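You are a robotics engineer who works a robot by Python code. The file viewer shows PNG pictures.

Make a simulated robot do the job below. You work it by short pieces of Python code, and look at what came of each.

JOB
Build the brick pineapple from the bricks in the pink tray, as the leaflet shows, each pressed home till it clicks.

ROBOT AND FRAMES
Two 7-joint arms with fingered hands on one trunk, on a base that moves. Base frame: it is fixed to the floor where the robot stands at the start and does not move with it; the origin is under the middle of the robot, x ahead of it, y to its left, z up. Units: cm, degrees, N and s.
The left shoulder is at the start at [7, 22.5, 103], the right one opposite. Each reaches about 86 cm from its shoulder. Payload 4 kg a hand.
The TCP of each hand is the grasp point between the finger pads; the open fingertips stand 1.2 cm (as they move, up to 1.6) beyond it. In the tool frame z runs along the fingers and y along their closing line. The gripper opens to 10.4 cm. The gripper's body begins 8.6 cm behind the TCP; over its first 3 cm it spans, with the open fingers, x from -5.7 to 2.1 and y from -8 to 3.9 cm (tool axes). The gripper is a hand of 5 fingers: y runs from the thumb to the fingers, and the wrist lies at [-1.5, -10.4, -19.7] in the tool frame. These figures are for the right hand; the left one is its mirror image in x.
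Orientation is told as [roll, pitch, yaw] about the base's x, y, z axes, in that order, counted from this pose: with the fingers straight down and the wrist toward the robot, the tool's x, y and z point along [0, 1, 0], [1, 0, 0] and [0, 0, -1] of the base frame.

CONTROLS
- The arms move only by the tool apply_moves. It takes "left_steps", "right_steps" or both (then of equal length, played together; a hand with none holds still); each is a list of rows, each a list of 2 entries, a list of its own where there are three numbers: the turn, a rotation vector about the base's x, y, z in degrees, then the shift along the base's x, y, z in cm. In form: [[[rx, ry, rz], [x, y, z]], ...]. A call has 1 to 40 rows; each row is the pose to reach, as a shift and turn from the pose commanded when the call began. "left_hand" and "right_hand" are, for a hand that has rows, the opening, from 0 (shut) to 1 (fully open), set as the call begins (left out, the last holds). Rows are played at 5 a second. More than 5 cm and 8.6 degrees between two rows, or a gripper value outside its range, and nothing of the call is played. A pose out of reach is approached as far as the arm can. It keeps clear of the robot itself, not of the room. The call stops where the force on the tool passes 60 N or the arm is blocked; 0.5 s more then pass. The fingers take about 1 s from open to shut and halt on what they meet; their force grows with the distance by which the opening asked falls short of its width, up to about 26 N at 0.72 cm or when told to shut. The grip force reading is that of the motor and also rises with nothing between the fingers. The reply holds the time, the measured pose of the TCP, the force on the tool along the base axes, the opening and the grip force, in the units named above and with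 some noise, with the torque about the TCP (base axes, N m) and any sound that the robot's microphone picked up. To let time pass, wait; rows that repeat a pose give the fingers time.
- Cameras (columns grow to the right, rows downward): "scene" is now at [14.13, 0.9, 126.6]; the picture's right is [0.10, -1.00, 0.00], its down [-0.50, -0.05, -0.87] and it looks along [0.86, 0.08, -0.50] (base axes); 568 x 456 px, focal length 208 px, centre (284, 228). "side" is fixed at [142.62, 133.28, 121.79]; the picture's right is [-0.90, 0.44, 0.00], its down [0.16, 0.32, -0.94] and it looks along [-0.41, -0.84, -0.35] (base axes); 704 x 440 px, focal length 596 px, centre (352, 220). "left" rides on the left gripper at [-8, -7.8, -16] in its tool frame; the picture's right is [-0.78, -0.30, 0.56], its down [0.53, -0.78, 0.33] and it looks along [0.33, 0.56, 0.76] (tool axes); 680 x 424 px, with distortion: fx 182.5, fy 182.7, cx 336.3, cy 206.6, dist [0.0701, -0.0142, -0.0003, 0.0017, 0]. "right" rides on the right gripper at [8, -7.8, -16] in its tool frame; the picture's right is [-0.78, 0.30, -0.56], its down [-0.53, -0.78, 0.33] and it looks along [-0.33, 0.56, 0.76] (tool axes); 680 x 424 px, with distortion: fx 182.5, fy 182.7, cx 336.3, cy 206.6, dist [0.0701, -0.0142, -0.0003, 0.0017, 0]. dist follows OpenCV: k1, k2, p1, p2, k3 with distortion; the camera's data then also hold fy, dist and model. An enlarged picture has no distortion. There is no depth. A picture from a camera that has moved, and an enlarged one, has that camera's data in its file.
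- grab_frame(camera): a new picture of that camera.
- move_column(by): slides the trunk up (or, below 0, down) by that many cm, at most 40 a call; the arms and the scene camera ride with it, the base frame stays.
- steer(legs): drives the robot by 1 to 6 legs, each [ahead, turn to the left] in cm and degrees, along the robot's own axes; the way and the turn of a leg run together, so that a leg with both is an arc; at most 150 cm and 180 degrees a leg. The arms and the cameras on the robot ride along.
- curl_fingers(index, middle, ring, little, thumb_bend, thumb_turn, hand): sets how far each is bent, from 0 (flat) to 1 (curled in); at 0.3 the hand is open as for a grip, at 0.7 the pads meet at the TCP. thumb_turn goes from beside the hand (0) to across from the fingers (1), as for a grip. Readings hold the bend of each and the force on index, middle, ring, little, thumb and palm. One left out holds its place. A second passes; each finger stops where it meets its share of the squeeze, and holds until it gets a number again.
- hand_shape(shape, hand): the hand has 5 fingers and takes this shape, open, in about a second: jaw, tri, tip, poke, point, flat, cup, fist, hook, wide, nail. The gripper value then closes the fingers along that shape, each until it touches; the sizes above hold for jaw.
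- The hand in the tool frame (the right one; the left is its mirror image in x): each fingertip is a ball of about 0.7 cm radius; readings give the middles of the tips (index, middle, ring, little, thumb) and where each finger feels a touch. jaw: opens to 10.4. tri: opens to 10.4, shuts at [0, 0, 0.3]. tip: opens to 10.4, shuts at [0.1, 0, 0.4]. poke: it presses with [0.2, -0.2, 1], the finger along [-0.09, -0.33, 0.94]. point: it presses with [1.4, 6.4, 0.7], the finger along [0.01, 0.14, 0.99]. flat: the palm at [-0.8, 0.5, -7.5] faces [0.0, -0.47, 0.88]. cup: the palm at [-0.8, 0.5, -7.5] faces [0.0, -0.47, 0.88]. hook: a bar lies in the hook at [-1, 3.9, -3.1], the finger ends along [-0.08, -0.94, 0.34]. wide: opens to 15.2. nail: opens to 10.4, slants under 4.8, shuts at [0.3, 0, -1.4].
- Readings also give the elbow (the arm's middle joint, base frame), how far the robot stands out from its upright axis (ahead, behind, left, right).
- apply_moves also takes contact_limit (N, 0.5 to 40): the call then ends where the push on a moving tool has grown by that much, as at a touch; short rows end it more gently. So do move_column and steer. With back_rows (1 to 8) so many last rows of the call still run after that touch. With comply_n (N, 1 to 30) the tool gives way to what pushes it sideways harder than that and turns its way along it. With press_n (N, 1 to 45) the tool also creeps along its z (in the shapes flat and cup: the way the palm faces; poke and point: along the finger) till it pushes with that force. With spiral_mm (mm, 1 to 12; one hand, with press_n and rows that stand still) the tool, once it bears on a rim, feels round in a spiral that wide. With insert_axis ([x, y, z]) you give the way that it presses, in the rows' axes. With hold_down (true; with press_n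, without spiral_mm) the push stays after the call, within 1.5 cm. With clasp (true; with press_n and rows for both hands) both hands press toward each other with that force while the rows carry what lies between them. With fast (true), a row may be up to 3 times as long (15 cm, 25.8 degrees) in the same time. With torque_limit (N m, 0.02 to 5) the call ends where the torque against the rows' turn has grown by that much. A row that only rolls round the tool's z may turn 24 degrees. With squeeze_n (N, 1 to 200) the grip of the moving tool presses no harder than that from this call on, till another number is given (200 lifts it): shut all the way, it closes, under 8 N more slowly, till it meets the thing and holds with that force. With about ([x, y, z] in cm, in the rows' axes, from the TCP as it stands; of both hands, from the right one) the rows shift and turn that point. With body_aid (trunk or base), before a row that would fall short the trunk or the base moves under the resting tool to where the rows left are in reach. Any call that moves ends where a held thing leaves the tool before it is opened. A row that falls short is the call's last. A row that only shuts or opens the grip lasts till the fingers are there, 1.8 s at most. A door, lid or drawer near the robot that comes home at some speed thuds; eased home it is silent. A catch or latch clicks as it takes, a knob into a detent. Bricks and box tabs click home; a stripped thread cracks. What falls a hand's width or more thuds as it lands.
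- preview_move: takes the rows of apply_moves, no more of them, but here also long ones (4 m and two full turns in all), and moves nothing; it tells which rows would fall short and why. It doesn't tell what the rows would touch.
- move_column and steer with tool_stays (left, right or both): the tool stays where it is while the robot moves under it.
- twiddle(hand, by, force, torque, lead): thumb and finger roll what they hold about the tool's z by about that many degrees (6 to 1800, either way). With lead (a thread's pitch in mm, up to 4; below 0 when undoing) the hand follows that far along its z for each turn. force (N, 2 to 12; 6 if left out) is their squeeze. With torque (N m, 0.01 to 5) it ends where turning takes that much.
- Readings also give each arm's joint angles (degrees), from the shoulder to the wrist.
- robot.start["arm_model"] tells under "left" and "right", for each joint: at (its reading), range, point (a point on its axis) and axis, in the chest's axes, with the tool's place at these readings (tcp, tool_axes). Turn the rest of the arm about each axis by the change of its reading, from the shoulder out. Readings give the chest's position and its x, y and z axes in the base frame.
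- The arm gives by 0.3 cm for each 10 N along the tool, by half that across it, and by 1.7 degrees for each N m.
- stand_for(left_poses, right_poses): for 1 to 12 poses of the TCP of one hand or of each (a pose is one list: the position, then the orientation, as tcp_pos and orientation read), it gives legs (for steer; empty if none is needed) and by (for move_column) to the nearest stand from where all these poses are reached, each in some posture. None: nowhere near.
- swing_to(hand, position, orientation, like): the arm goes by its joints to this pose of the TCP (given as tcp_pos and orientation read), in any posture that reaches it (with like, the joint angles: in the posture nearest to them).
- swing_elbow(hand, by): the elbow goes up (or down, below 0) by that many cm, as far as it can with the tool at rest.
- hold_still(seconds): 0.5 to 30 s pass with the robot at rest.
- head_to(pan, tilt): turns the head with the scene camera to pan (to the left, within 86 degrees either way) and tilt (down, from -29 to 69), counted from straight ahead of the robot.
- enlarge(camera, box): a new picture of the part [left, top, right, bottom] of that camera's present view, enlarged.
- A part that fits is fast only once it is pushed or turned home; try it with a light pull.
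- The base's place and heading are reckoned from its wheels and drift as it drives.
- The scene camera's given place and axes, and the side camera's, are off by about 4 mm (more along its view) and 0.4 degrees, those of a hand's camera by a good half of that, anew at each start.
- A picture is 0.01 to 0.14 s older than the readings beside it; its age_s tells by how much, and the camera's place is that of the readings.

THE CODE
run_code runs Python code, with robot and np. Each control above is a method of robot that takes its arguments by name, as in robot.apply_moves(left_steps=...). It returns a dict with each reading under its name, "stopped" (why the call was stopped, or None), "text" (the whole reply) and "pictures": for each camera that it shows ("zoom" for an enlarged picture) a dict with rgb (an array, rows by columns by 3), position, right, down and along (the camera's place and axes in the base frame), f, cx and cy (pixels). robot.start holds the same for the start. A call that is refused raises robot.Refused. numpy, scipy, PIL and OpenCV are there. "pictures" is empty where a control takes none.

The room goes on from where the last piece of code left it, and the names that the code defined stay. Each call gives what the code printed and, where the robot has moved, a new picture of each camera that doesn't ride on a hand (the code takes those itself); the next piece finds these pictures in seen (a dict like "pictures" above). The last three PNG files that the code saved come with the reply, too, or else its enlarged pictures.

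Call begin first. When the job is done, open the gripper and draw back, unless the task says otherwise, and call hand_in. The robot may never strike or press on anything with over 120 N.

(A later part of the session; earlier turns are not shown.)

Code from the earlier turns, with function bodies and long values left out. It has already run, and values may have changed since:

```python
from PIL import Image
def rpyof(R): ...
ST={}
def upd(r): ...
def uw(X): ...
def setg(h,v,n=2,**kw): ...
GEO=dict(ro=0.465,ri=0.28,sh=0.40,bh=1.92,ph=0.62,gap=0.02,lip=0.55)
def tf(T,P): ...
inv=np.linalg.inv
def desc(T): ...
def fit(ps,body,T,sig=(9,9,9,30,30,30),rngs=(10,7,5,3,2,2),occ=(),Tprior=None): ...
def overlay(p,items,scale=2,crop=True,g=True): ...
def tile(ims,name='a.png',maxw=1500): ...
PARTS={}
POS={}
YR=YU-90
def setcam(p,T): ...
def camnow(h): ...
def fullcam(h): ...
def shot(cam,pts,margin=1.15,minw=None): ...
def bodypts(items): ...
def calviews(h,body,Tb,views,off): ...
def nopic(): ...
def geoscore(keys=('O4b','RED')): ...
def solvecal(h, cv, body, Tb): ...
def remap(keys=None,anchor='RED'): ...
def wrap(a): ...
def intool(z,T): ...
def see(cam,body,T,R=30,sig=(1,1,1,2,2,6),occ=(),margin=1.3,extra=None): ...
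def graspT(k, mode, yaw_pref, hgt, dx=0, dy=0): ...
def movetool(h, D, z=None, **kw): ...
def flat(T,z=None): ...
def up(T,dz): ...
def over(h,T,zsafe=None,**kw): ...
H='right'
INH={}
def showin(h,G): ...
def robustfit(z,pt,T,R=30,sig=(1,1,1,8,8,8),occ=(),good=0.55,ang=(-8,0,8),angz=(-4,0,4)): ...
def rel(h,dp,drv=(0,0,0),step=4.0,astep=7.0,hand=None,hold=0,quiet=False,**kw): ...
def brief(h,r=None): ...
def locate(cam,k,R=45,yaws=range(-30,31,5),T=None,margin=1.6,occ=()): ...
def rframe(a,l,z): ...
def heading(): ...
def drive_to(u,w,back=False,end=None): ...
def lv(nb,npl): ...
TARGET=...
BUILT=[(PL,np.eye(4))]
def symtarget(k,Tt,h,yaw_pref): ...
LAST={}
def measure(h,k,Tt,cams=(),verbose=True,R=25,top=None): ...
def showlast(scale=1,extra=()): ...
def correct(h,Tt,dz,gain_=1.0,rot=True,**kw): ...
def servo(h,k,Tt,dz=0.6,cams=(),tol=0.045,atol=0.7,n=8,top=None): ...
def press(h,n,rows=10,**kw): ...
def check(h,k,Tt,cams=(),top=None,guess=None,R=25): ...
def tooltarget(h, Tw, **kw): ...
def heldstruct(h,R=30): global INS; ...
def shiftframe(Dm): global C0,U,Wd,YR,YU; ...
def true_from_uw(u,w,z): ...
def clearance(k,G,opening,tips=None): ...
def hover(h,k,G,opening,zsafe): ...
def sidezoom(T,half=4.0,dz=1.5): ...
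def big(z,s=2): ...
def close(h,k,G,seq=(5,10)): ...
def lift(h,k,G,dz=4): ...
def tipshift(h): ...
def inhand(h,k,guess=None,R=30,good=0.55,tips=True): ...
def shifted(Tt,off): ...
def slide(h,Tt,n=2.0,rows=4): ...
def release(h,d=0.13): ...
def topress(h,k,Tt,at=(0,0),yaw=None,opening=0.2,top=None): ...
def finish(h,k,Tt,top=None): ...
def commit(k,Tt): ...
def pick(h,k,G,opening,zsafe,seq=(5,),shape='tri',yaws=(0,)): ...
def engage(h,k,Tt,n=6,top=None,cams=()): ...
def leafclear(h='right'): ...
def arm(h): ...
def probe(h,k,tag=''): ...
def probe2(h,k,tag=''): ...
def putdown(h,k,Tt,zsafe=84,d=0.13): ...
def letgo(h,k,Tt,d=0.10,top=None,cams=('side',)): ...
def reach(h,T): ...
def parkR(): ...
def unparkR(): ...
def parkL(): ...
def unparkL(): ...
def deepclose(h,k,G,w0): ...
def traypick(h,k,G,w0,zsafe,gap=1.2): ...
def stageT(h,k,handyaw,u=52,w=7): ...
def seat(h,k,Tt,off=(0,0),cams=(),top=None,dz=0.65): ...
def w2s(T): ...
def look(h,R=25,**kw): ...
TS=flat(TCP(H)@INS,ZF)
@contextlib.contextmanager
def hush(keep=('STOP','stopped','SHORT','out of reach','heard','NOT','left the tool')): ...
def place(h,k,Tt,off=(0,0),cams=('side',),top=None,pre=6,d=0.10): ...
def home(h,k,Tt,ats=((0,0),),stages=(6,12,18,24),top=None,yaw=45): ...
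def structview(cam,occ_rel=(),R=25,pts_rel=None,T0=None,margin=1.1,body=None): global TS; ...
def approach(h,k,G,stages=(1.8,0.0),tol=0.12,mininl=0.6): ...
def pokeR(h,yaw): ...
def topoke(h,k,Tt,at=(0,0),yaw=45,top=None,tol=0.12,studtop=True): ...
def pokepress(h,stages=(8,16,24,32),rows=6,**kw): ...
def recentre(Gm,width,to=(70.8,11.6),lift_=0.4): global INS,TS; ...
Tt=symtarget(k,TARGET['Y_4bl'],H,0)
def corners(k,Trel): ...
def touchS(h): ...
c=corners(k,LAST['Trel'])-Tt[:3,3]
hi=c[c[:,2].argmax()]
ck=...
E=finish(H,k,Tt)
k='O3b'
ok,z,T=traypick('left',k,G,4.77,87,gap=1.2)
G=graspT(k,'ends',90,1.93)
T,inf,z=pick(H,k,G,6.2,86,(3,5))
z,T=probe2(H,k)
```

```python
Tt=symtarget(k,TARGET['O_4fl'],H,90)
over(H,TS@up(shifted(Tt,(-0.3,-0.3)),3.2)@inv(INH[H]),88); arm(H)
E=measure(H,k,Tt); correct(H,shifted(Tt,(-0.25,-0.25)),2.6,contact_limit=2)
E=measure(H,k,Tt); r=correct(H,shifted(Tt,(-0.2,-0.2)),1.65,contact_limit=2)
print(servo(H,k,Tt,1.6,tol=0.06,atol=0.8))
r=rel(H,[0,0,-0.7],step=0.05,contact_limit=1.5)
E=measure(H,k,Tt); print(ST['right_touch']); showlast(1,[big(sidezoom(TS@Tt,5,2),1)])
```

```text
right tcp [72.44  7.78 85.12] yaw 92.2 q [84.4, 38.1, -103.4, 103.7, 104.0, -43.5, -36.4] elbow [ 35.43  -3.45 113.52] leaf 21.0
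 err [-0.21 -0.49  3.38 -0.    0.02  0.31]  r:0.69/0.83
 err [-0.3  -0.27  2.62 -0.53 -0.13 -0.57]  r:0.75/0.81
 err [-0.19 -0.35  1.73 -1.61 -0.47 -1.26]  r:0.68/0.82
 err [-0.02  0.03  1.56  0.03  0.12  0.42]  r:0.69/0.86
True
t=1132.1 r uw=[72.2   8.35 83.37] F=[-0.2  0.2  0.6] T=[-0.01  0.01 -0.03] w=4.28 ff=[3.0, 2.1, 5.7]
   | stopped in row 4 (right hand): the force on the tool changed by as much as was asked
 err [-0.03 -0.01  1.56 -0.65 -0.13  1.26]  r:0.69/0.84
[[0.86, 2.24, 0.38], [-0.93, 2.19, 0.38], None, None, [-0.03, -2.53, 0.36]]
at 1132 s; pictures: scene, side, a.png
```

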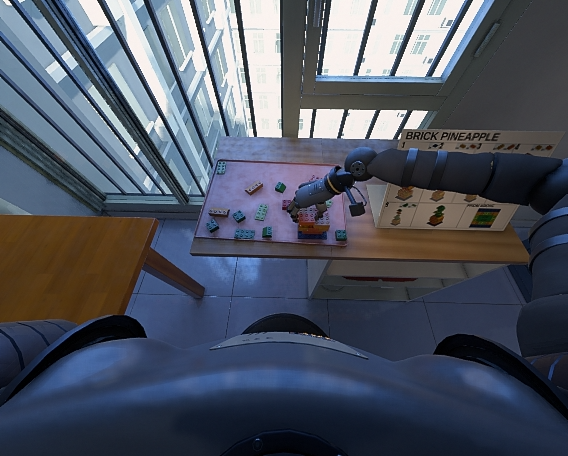

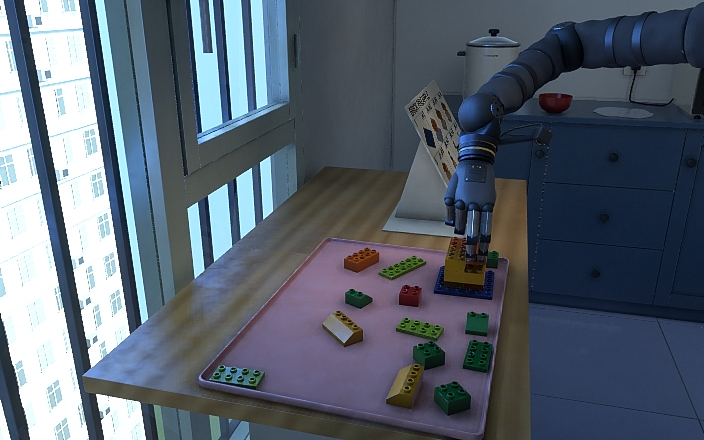

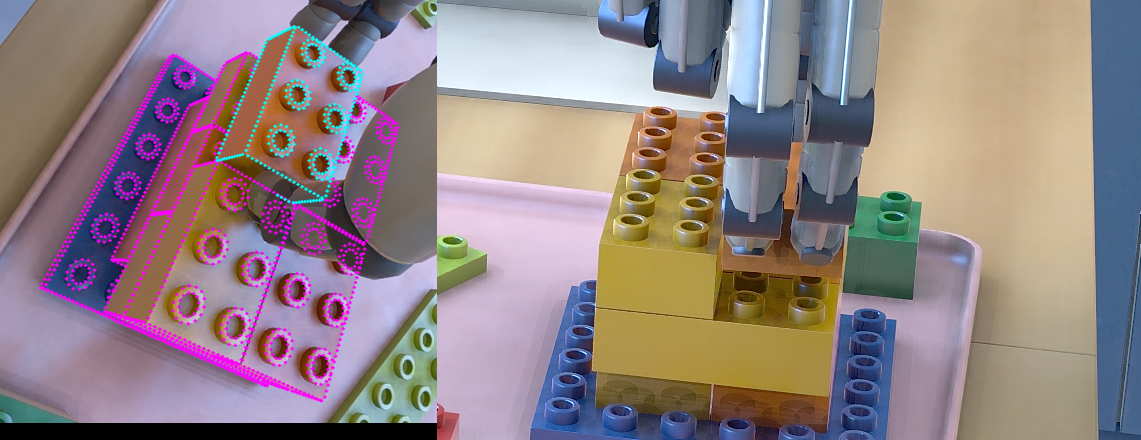

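```python
ok=servo(H,k,Tt,1.62,tol=0.04,atol=0.5,n=10); print(ok)
if ok:
    r=setg(H,0,n=3,squeeze_n=2); E=measure(H,k,Tt)
    release(H,0.08)
    rel(H,[0,0,3],step=1,quiet=True)
    E=check(H,k,Tt,['side']); showlast(1)
```

```text
err [-0.03 -0.01  1.56 -0.63 -0.13  1.24]  r:0.68/0.86
 err [-0.03  0.01  1.61 -0.17  0.38  0.61]  r:0.68/0.83
 err [ 0.02  0.03  1.63  0.5  -0.18  0.07]  r:0.67/0.86
True
 err [ 0.02  0.05  1.63  1.68  0.17 -0.39]  r:0.66/0.88
 bend [0.54, 0.54, 0.98, 0.99, 0.53, 1.0]
t=1135.6 r uw=[72.12  8.36 83.37] F=[-0.3  0.7 -0.3] T=[ 0.   -0.02 -0.01] w=5.84 ff=[0.0, 0.0, 0.0]
 tips [[0.68, 3.52, 0.39], [-1.1, 3.48, 0.35], [-2.51, -0.62, -6.03], [-3.7, -0.71, -6.58], [-0.13, -3.88, 0.27]] fingers
 check [0.   0.   0.32 0.46 0.88 0.1 ] r:0.75 side:0.79 0.93 tool [-0.09  0.03  6.5 ]
at 1137 s; pictures: scene, side, a.png
```

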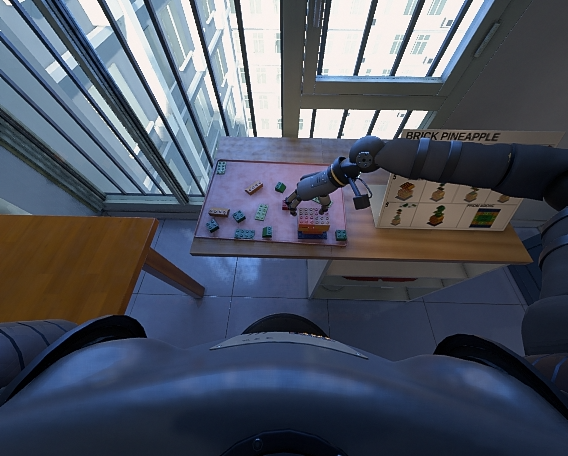

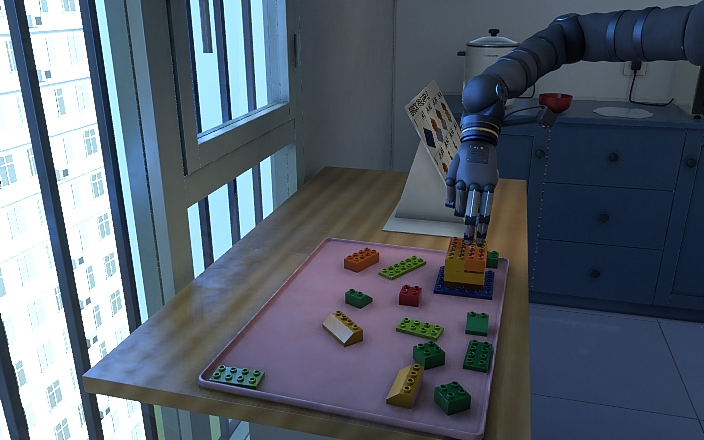

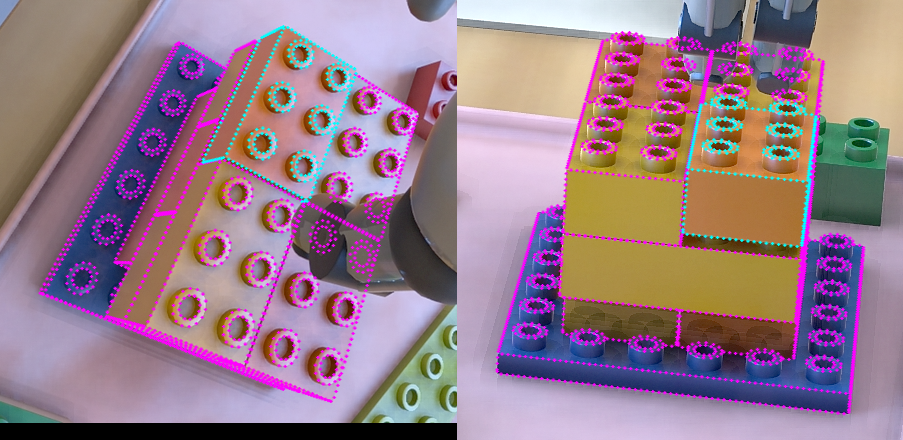

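```python
rel(H,[0,0,2],quiet=True); upd(robot.hand_shape(shape='poke',hand=H))
with hush(): check(H,k,Tt)
home(H,k,Tt,((0.55,0),(-0.9,0)),stages=(8,16,24,30),yaw=90); showlast(1)
```

```text
press 8 Fuw [ 1.   -0.06  6.9 ] tip [0.22, -0.01, 0.35] at [71.05  8.44 82.68] []
  press 16 Fuw [-1.82 -1.08 13.7 ] tip [0.23, 0.08, 0.31] at [71.08  8.45 82.7 ] []
  press 24 Fuw [-1.22 -2.37 25.4 ] tip [0.3, -0.17, 0.29] at [70.95  8.36 82.22] ['heard: click']
 pressed True [-0.01  0.01  0.    0.3   0.13  0.27]
model at [69.52  9.86 75.44] 1.6 ['PL', 'O4c', 'Y4c', 'O4b', 'Y4b', 'Y4a', 'Y3b', 'O3a', 'Y3a', 'O3b']
at 1150 s; pictures: scene, side, a.png
```

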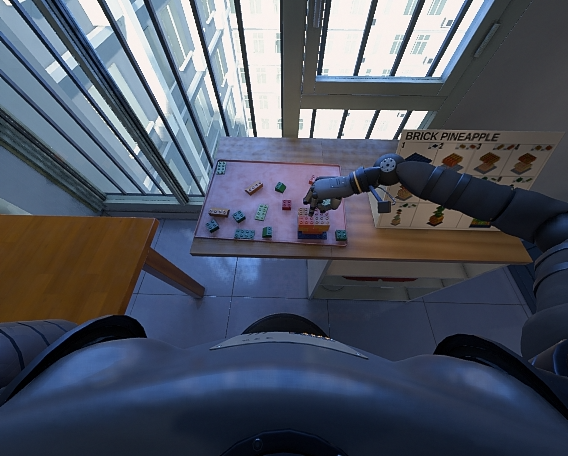

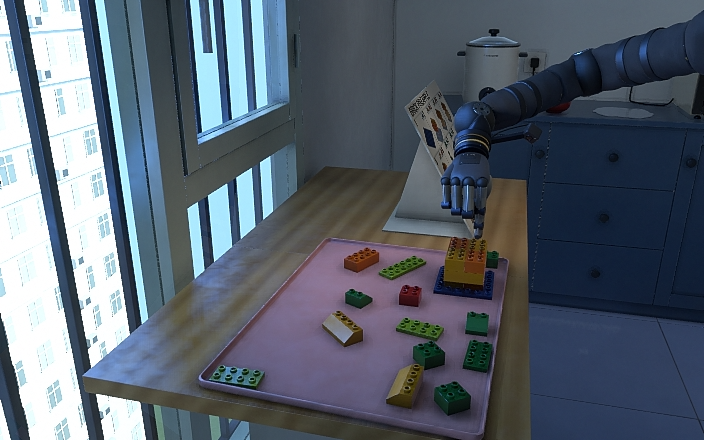

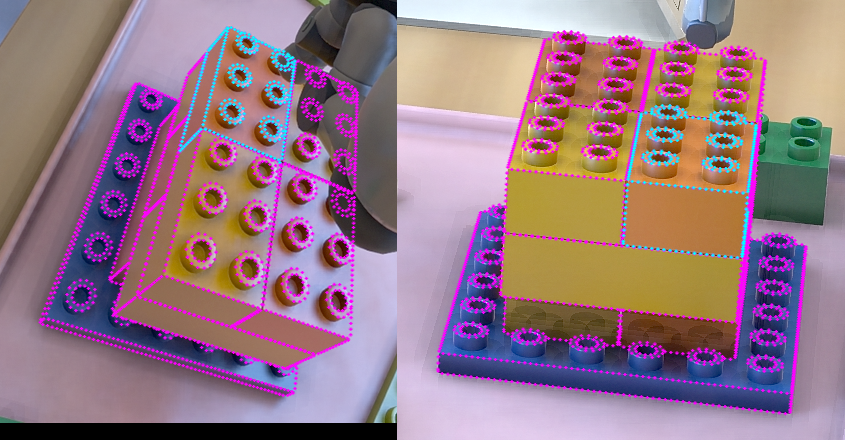

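```python
def getbrick(k,mode,yawpref,hgt,w0,zsafe,dx=0,dy=0,gap=1.2):
    G=graspT(k,mode,yawpref,hgt,dx,dy); print(clearance(k,G,w0+gap),'yaw',wrap(rpyof((POS[k]@G)[:3,:3])[2]-YR),reach('right',POS[k]@G))
    with hush(('shut','NOT','SHORT','stopped')): ok,z,T=traypick('right',k,G,w0,zsafe,gap)
    assert ok
    clean=ST['right_width']>w0-0.8; showin('right',G); print('clean',clean,ST['right_width'])
    return G,clean
k='O4a'; G,clean=getbrick(k,'across',-24,1.6,3.17,89)
if not clean:
    with hush():
        T,inf,z=putdown(H,k,stageT(H,k,10),89); G=graspT(k,'across',10,1.6); T,inf,z=pick(H,k,G,4.6,81,(5,8))
    showin(H,G)
Tt=symtarget(k,TARGET['O_5'],H,90)
over(H,TS@up(Tt,1.6)@inv(INH[H]),89); arm(H)
E=measure(H,k,Tt); showlast(1)
```

```text
[((7.15, 'L6'), [66.9, 32.2]), ((7.29, 'L6'), [65.3, 31.5]), ((1.47, 'L6'), [68.5, 26.6])] yaw -24.290942404165293 True
  shut 8 w 2.83 g 7.9 F [-0.2, 0.1, -0.4] ff [3.7, 3.8, 7.4] shift -0.12
 tool in brick [0.04 0.14 1.54] turn [-0.12 -0.22  0.71]
clean True 2.71
right tcp [69.76  9.9  84.95] yaw 91.9 q [80.3, 41.6, -98.3, 101.0, 104.0, -46.6, -42.5] elbow [ 33.85  -4.54 111.92] leaf 18.5
 err [-0.21 -0.14  1.63 -0.61  0.38  0.23]  r:0.72/0.68
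at 1173 s; pictures: scene, side, a.png
```

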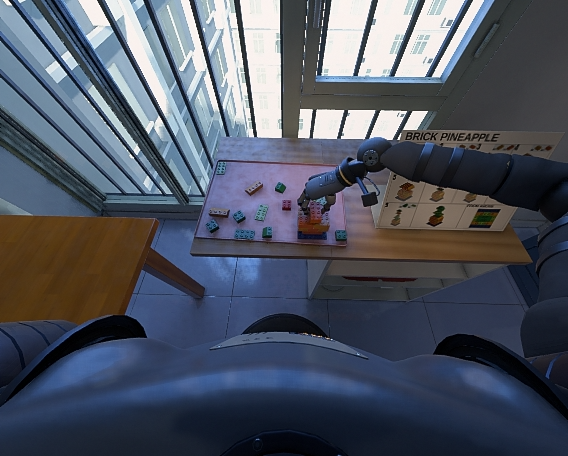

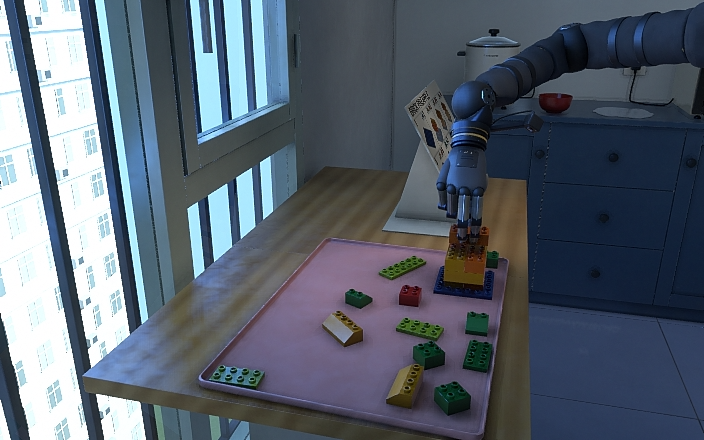

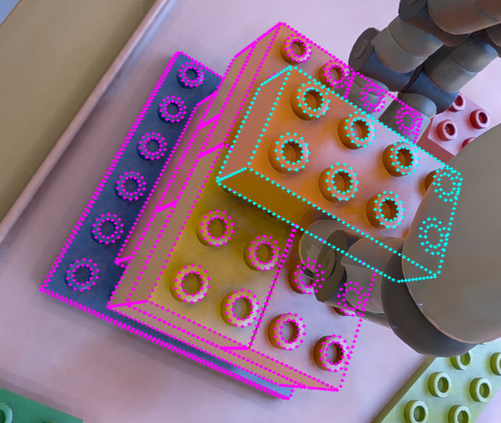

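```python
place(H,k,Tt,cams=())
home(H,k,Tt,((0,0),(0,1.6),(0,-1.6)),stages=(8,16,24,30),yaw=0); o1=overlay(LAST['zs'][1],[(BUILT,np.eye(4))],1)
k='YSb'; G=graspT(k,'ends',87,1.35,dy=-0.3); print(clearance(k,G,7.4),reach(H,POS[k]@G))
rel(H,[0,0,3],quiet=True); upd(robot.hand_shape(shape='tri',hand=H)); hover(H,k,G,7.4,90)
T,inf,z=locate(H,k,yaws=(0,))
for lip in (0.35,0.4,0.45,0.5,0.55,0.6,0.65,0.7):
    GEO['lip']=lip; PARTS[k].build(); T1,i1=fit(z,PARTS[k],T,sig=(1,1,.5,.5,.5,5),rngs=(4,3,2,2)); print(lip,i1['inl'],i1['rms'],end=' | ')
GEO['lip']=0.55; PARTS[k].build()
tile([o1,overlay(z,[(PARTS[k],T)],1.5)])
```

```text
engaged [-0.01 -0.    0.38 -0.08 -0.09 -0.06]
 released [-0.    0.01  0.35  0.12  0.11  0.07] model [69.62  9.96 75.42]
  press 8 Fuw [-0.32  2.1   6.9 ] tip [0.2, 0.03, 0.31] at [69.83  9.81 84.6 ] []
  press 16 Fuw [-1.45 -1.26 17.3 ] tip [0.12, 0.19, 0.41] at [69.79  9.95 84.49] []
  press 24 Fuw [-3.31 -1.13 26.1 ] tip [0.17, 0.18, 0.32] at [69.76  9.92 84.32] ['heard: click']
 pressed True [-0.01 -0.01  0.01 -0.39 -0.04 -0.1 ]
model at [69.87  9.24 75.44] 1.2 ['PL', 'O4c', 'Y4c', 'O4b', 'Y4b', 'Y4a', 'Y3b', 'O3a', 'Y3a', 'O3b', 'O4a']
[((3.74, 'G2'), [106.1, 12.6]), ((5.02, 'G2'), [106.1, 14.4]), ((0.48, 'G1'), [97.3, 13.1])] True
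right tcp [101.89  13.4   81.32] yaw 87.1 q [68.7, -14.8, -85.5, 48.0, 86.4, -50.3, -31.1] elbow [ 64.65  -1.15 105.16] leaf 30.8
 located YSb [101.4   13.64  75.6 ] -93.0 0.9
0.35 0.78 0.4 | 0.4 0.79 0.4 | 0.45 0.79 0.43 | 0.5 0.85 0.5 | 0.55 0.9 0.42 | 0.6 0.92 0.38 | 0.65 0.92 0.37 | 0.7 0.9 0.42 |
at 1204 s; pictures: scene, side, a.png
```

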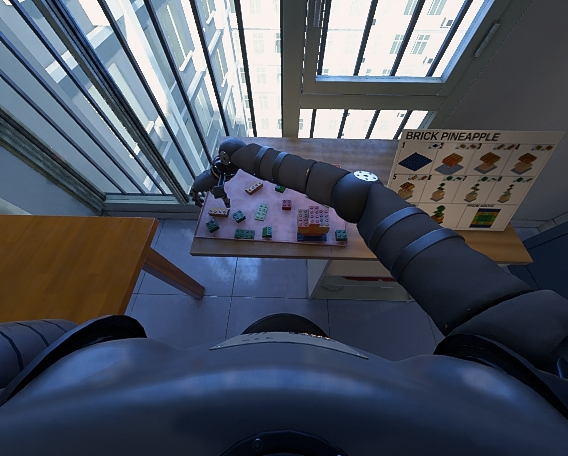

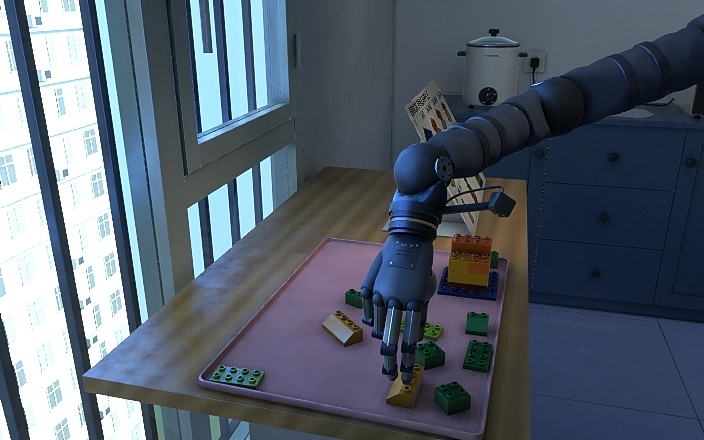

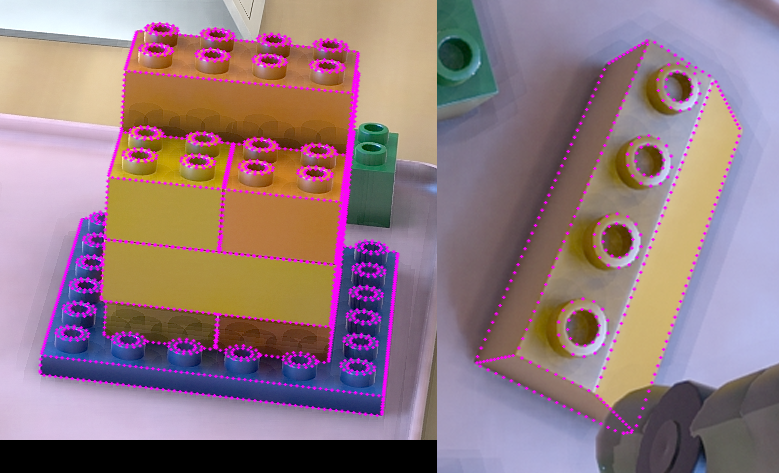

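```python
import inspect
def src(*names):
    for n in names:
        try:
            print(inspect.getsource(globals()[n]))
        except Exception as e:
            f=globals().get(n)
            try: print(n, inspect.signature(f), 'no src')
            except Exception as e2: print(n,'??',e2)
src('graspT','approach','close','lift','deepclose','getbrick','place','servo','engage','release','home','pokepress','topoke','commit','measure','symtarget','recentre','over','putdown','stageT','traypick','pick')
print(GEO); print(POS.keys()); print(TARGET.keys())
```

```text
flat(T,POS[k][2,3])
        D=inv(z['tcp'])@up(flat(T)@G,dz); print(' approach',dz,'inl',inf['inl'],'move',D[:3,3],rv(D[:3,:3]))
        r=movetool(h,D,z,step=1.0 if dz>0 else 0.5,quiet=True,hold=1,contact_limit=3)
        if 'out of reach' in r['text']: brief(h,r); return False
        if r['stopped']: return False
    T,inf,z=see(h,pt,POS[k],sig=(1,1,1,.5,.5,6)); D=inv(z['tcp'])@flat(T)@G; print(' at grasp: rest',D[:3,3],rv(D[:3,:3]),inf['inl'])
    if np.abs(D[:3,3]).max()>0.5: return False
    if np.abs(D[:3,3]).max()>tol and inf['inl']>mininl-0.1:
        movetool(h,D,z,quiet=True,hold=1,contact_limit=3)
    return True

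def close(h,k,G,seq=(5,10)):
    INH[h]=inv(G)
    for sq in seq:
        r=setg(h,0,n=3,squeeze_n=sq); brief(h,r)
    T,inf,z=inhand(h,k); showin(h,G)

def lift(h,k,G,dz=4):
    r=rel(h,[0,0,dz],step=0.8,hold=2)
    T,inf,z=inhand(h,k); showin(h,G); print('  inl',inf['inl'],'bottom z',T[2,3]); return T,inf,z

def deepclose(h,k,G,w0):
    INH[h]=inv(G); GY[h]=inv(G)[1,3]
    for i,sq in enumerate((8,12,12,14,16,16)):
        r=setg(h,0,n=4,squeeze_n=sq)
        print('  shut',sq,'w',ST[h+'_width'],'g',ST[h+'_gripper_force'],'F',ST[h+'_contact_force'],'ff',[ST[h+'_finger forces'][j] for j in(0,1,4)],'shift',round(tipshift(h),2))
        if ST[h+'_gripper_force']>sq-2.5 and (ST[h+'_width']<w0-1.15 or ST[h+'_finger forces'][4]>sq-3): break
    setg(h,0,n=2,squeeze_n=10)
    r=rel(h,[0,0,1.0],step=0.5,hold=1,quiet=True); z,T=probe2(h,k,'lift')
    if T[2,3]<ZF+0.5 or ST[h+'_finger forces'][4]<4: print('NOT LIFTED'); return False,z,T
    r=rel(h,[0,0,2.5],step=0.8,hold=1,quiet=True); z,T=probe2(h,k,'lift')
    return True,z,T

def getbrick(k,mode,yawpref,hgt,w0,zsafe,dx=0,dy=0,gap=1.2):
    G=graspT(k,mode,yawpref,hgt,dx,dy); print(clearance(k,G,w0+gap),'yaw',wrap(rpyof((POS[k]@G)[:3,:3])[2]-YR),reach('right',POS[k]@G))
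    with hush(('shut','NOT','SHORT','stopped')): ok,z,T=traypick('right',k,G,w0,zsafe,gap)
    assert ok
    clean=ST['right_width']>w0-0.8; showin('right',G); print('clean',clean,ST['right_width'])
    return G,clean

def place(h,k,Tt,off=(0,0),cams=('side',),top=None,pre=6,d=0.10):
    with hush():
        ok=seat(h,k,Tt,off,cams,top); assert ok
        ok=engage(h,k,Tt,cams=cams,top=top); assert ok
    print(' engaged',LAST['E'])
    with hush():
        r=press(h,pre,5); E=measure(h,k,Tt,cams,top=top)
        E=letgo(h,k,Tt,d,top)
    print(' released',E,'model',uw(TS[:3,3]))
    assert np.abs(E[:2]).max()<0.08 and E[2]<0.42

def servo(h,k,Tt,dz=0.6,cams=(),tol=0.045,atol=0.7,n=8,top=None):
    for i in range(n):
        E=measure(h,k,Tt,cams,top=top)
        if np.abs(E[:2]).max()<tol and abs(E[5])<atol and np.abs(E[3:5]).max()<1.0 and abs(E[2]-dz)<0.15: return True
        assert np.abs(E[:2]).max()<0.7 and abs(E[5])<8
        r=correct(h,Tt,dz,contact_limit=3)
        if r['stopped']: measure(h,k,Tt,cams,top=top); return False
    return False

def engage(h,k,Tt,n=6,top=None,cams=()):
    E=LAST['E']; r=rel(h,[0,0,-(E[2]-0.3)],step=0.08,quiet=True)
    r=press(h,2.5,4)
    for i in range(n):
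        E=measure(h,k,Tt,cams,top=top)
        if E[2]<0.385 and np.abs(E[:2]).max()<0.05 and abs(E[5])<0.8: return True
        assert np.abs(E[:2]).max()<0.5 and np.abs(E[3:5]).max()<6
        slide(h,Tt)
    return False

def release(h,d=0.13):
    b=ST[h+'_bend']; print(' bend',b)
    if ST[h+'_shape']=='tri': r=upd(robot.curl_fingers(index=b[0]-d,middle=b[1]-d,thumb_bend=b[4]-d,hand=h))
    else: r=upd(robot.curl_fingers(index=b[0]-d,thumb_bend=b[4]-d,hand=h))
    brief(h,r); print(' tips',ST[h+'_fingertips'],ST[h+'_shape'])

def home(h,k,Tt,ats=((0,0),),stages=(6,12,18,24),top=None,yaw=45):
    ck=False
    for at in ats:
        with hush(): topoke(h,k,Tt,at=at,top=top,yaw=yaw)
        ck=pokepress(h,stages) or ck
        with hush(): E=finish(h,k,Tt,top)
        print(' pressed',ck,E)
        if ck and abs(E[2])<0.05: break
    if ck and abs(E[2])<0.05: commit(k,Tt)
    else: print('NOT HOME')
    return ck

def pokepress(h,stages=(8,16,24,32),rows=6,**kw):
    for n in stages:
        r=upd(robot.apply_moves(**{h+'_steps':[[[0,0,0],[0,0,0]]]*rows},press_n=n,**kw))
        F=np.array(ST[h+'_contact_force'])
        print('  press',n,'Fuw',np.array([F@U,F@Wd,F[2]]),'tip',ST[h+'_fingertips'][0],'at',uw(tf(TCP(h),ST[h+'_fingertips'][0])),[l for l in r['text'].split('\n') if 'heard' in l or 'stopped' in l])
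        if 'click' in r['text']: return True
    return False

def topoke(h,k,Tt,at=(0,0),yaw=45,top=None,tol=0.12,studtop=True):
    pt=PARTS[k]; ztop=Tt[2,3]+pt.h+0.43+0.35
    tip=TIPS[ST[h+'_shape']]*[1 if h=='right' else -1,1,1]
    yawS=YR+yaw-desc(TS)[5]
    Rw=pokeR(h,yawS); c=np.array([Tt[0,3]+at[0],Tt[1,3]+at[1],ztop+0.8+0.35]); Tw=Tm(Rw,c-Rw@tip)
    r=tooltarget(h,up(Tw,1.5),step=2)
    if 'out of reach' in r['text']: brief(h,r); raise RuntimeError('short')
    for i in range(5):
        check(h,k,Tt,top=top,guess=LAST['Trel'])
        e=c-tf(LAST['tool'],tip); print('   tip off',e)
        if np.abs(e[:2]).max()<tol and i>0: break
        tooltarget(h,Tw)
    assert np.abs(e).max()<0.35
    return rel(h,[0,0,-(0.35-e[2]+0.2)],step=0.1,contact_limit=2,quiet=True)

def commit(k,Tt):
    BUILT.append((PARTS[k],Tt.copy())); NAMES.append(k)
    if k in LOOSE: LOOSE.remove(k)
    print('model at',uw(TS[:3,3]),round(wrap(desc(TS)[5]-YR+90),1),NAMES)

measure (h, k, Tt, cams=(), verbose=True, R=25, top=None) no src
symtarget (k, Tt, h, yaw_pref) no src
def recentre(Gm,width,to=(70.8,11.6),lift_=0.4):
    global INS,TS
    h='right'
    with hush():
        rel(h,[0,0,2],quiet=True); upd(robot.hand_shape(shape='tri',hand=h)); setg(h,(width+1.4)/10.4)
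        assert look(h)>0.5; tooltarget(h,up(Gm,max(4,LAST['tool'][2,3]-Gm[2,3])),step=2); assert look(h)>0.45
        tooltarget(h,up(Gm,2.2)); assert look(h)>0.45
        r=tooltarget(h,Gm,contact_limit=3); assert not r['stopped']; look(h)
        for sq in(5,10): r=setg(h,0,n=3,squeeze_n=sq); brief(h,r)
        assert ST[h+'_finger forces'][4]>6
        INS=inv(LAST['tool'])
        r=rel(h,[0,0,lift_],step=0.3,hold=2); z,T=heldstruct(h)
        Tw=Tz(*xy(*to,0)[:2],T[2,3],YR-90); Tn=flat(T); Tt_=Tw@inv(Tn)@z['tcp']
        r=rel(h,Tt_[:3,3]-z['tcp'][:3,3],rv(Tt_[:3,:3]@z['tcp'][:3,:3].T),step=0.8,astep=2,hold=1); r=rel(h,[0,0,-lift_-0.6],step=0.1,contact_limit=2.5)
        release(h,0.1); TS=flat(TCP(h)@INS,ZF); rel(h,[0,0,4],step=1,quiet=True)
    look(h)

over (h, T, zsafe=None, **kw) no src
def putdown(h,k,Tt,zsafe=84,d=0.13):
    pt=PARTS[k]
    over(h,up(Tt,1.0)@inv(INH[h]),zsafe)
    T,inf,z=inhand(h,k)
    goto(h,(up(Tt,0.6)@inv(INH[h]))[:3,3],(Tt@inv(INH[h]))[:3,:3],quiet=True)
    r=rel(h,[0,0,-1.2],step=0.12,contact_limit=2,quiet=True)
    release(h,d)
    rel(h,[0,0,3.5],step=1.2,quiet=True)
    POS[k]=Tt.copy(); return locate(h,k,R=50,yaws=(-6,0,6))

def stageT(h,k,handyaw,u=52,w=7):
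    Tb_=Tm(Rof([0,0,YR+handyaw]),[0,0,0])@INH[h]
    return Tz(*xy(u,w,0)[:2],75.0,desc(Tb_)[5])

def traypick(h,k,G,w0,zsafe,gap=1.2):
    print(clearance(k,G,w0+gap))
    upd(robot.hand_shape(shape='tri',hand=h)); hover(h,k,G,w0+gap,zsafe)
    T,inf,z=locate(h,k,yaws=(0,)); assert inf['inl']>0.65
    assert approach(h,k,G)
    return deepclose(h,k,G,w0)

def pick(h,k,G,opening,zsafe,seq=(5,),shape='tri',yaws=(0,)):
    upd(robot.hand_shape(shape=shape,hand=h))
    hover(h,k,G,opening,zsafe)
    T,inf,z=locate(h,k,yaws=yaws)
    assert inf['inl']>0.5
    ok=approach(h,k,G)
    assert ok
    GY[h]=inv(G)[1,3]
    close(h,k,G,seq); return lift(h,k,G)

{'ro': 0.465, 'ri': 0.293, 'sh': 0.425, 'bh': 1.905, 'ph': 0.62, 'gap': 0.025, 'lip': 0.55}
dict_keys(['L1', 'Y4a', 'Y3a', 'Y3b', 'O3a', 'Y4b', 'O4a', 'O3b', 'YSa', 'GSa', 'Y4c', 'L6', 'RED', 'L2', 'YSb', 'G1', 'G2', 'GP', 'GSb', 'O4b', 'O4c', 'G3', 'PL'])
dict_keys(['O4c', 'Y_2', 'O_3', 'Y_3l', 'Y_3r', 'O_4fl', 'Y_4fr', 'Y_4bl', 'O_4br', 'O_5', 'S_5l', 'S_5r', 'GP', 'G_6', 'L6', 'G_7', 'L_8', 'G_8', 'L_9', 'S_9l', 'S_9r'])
at 1204 s; pictures: none, as the robot has not moved
```

```python
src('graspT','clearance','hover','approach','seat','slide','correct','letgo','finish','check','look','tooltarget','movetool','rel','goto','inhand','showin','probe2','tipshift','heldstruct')
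for k_,v in TARGET.items(): print(k_,np.round(desc(v),2))
```

```text
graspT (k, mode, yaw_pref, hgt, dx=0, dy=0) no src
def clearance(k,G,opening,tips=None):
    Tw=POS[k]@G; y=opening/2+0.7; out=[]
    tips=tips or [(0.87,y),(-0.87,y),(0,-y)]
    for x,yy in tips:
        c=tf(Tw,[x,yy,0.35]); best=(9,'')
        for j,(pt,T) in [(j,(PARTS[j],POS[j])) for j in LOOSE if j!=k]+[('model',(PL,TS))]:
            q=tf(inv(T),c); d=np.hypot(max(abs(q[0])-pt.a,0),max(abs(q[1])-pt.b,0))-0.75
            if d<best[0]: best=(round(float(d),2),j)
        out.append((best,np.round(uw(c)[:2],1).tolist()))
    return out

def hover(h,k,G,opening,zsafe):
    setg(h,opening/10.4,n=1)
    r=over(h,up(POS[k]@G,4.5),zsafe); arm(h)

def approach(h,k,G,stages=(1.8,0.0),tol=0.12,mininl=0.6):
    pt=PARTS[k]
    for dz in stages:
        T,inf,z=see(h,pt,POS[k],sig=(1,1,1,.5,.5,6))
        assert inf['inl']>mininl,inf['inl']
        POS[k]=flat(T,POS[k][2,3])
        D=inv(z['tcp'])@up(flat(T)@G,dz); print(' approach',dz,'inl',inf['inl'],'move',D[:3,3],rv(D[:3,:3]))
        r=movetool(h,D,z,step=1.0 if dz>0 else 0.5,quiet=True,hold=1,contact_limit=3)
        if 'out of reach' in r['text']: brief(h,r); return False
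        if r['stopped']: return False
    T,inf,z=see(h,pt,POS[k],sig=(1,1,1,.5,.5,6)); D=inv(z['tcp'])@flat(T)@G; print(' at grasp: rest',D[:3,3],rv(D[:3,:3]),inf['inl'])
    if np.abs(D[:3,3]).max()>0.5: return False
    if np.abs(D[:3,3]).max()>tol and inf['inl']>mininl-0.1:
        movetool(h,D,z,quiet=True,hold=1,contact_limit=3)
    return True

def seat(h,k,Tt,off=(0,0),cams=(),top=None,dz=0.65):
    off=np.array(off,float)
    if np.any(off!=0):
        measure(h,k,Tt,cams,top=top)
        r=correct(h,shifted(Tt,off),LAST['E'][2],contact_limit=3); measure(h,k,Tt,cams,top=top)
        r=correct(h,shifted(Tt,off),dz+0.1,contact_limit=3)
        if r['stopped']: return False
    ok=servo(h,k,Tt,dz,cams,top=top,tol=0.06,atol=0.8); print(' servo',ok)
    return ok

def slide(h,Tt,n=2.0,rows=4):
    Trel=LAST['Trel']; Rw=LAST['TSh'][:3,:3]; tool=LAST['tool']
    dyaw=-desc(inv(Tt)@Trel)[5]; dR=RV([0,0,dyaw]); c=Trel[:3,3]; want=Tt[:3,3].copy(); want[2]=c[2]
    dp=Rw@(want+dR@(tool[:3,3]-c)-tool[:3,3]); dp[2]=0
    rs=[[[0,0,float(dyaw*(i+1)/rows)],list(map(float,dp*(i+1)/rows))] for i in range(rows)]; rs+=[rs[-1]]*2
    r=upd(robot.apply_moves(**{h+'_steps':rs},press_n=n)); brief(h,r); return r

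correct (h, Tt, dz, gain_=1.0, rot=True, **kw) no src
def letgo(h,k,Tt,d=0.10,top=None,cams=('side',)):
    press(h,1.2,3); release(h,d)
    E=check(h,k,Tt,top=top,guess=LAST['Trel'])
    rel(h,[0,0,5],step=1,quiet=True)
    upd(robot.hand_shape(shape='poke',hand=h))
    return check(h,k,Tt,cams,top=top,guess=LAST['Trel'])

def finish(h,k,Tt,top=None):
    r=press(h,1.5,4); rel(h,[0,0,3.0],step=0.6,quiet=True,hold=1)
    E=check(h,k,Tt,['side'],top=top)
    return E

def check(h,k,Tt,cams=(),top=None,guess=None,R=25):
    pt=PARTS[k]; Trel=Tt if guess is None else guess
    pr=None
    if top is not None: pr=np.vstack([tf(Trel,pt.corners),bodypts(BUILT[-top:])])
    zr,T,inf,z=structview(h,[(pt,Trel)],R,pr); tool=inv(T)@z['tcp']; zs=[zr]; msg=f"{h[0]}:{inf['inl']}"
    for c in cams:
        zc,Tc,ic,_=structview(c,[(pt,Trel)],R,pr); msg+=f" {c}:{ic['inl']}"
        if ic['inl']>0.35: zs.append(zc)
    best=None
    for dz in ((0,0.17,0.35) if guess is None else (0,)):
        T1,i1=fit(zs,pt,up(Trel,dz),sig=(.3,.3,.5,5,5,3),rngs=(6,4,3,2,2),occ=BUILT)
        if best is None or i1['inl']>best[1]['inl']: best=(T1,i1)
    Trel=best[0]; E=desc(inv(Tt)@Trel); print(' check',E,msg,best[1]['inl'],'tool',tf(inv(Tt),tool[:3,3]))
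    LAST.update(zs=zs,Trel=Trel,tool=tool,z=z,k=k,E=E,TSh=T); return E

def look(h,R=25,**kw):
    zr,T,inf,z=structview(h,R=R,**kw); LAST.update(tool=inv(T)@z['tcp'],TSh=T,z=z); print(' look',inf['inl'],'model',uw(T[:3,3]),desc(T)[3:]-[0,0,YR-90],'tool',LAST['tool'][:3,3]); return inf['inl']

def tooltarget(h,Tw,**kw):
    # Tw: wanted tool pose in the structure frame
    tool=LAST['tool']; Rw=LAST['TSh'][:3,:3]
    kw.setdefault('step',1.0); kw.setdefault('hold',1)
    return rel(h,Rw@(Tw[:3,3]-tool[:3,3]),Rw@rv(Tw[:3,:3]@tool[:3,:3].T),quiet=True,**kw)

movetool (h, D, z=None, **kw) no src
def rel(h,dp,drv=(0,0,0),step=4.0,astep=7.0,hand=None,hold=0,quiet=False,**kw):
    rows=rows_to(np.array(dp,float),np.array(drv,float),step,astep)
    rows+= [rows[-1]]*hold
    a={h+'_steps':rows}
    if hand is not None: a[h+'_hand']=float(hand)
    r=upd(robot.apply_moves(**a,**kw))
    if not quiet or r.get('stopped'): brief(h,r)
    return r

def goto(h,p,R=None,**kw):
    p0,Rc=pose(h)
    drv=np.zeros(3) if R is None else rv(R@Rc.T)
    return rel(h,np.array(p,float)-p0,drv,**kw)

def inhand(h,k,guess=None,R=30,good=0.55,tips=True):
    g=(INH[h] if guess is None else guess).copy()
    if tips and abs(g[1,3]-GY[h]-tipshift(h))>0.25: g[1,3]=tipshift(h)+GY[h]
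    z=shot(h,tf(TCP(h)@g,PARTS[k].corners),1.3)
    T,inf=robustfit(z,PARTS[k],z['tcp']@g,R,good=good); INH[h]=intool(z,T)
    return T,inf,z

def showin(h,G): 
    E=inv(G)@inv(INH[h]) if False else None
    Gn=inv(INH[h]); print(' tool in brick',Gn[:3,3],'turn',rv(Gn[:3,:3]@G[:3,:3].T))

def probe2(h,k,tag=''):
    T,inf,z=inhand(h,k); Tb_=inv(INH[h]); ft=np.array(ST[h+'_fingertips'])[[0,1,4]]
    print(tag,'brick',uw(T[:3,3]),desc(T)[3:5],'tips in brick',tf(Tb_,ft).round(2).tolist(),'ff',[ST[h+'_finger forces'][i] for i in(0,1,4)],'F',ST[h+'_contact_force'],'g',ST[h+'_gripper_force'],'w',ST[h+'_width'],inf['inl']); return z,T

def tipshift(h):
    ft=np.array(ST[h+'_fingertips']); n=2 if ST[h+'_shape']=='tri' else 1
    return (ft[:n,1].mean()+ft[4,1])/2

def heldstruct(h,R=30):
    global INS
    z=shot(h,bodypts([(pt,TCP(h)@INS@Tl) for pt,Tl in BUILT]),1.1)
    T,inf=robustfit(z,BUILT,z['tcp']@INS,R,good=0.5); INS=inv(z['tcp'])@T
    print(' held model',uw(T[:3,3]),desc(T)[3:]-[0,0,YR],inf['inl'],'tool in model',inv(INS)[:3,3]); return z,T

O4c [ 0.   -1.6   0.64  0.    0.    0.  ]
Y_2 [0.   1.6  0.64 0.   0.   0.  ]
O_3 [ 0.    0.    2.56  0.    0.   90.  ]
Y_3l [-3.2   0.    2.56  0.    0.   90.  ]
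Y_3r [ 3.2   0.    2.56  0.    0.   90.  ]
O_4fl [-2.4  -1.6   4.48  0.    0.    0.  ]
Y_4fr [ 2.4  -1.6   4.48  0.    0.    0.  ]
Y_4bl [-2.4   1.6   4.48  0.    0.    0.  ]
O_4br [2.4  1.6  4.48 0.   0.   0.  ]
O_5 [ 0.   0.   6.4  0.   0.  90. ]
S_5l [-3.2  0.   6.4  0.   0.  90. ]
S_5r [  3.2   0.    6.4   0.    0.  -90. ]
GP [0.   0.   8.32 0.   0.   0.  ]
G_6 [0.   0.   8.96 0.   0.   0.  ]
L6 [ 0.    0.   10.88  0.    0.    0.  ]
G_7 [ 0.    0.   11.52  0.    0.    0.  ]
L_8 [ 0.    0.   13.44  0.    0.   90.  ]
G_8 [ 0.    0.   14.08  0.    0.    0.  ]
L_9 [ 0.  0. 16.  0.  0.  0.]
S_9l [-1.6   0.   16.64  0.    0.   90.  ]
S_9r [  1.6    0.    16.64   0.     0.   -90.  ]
at 1204 s; pictures: none, as the robot has not moved
```

```python
GEO['lip']=0.63
for k_,p in PARTS.items():
    if p.kind=='slope': p.build()
print(k,desc(G), ST['right_tcp_pos'], uw(ST['right_tcp_pos']))
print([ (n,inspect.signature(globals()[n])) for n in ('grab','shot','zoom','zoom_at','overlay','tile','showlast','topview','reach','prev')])
r1=robot.grab_frame(camera='right'); r2=robot.grab_frame(camera='scene')
zs=robot.enlarge(camera='scene',box=[200,250,400,400])
Image.fromarray(big(r1['pictures']['right'])).save('a.png')
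Image.fromarray(big(r2['pictures']['scene'])).save('b.png')
```

```text
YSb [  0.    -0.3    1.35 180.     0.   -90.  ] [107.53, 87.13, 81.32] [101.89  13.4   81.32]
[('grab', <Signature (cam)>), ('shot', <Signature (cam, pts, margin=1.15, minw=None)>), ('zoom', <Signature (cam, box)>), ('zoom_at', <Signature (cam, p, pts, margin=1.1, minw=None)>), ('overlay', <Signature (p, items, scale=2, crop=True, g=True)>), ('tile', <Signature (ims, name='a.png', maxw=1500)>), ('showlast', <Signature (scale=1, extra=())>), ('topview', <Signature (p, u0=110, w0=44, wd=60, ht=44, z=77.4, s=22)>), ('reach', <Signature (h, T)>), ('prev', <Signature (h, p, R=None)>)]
at 1204 s; pictures: a.png, b.png
```

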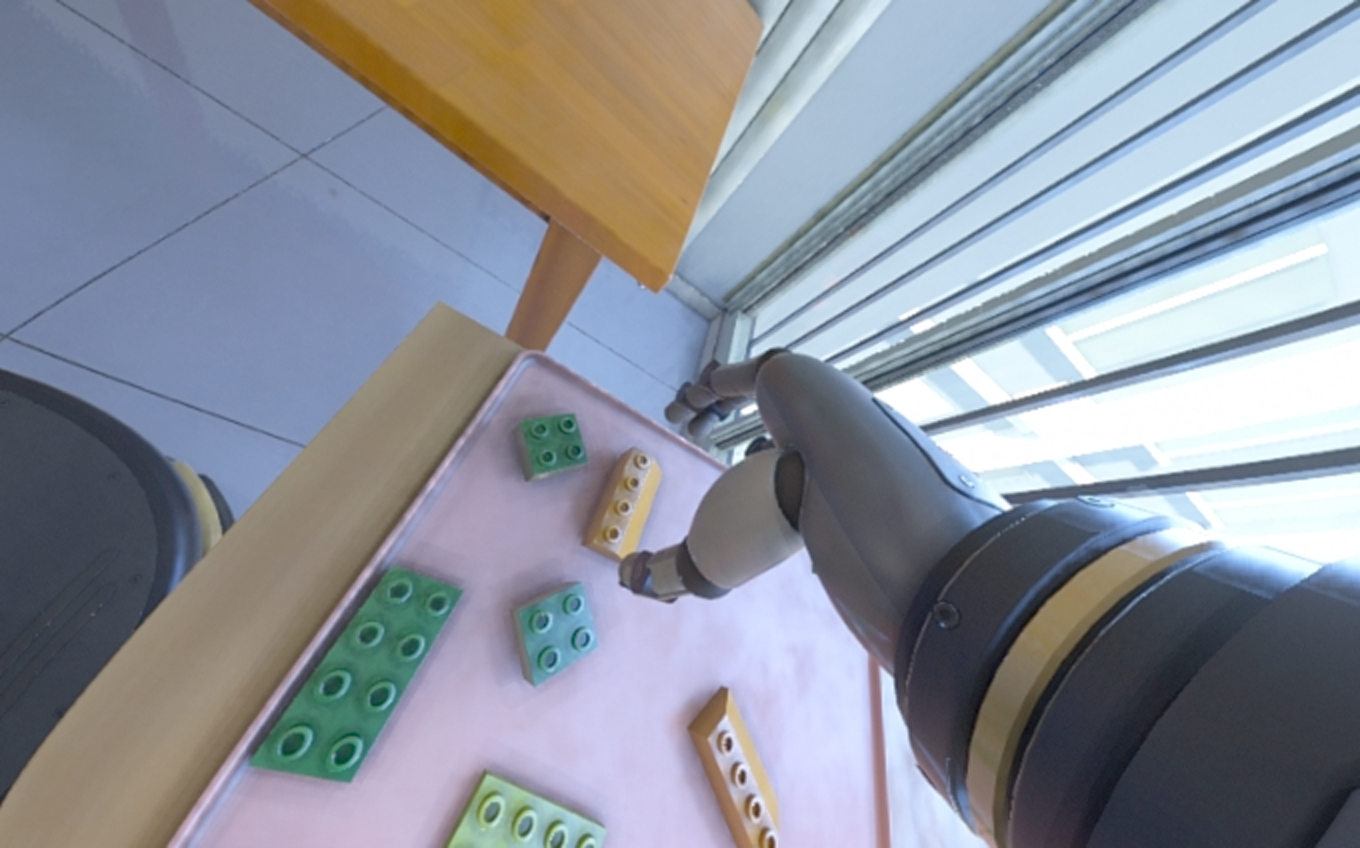

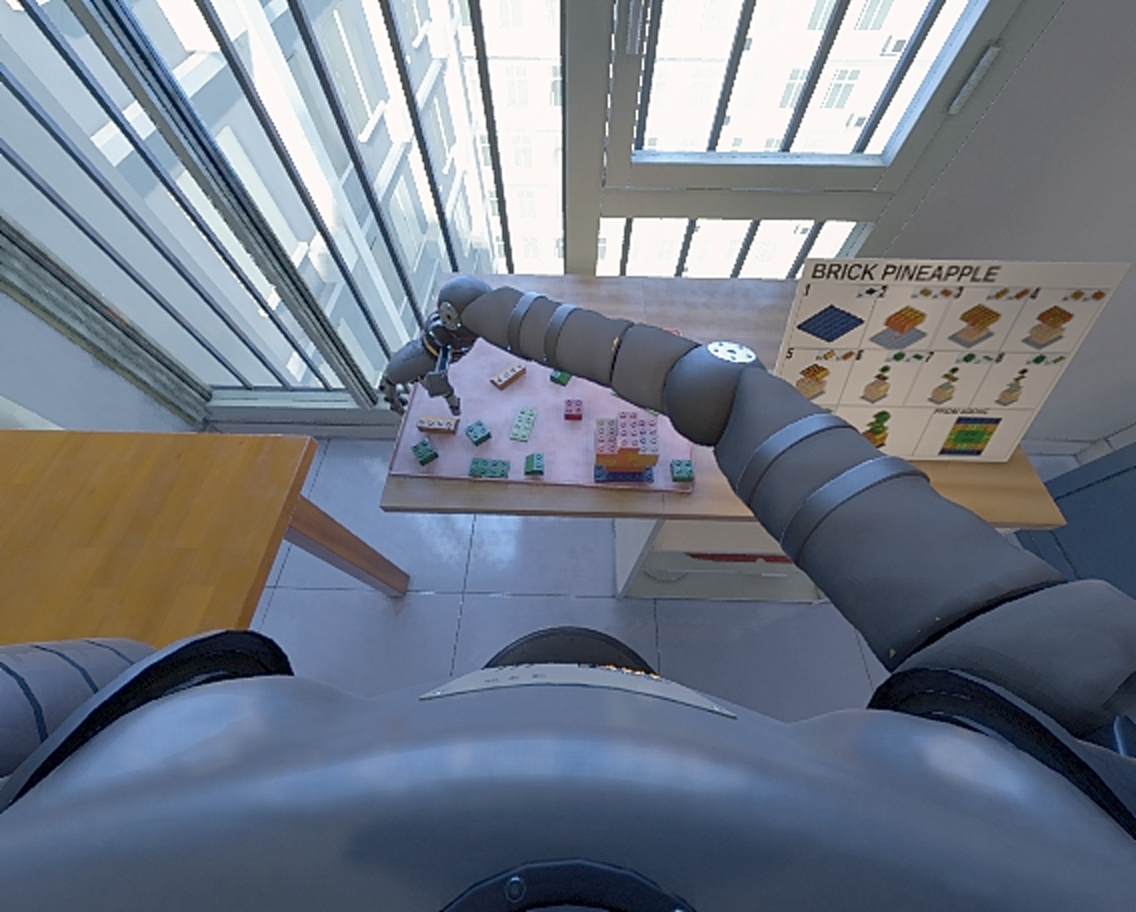

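```python
T,inf,z=locate(H,k,yaws=(0,))
ok=approach(H,k,G); print(ok)
if ok:
    ok,z,T=deepclose(H,k,G,6.35); print(ok); showin(H,G)
tile([overlay(z,[(PARTS[k],T)])])
```

```text
located YSb [101.4   13.63  75.57] -92.9 0.92
 approach 1.8 inl 0.9 move [-0.13 -0.29  2.68] [ 0.14 -0.16  0.07]
 approach 0.0 inl 0.89 move [0.09 0.06 1.75] [-0.43  0.37  0.09]
 at grasp: rest [-0.12 -0.08 -0.03] [ 0.07 -0.09  0.05] 0.84
True
  shut 8 w 5.84 g 7.6 F [1.3, 0.2, -0.3] ff [3.5, 4.2, 7.8] shift -0.1
lift brick [101.31  13.69  76.49] [2.25 0.34] tips in brick [[-3.69, -1.27, 0.86], [-3.81, 0.51, 0.76], [3.65, -0.27, 0.99]] ff [3.9, 5.4, 9.3] F [-0.3, 0.1, -0.1] g 10.3 w 5.81 0.74
lift brick [101.32  13.6   79.05] [1.15 0.91] tips in brick [[-3.72, -1.27, 0.87], [-3.82, 0.48, 0.75], [3.59, -0.35, 1.05]] ff [4.5, 5.0, 9.7] F [0.0, 0.8, -0.1] g 9.8 w 5.78 0.78
True
 tool in brick [-0.17 -0.31  1.24] turn [-1.26 -0.86  1.22]
at 1212 s; pictures: scene, side, a.png
```

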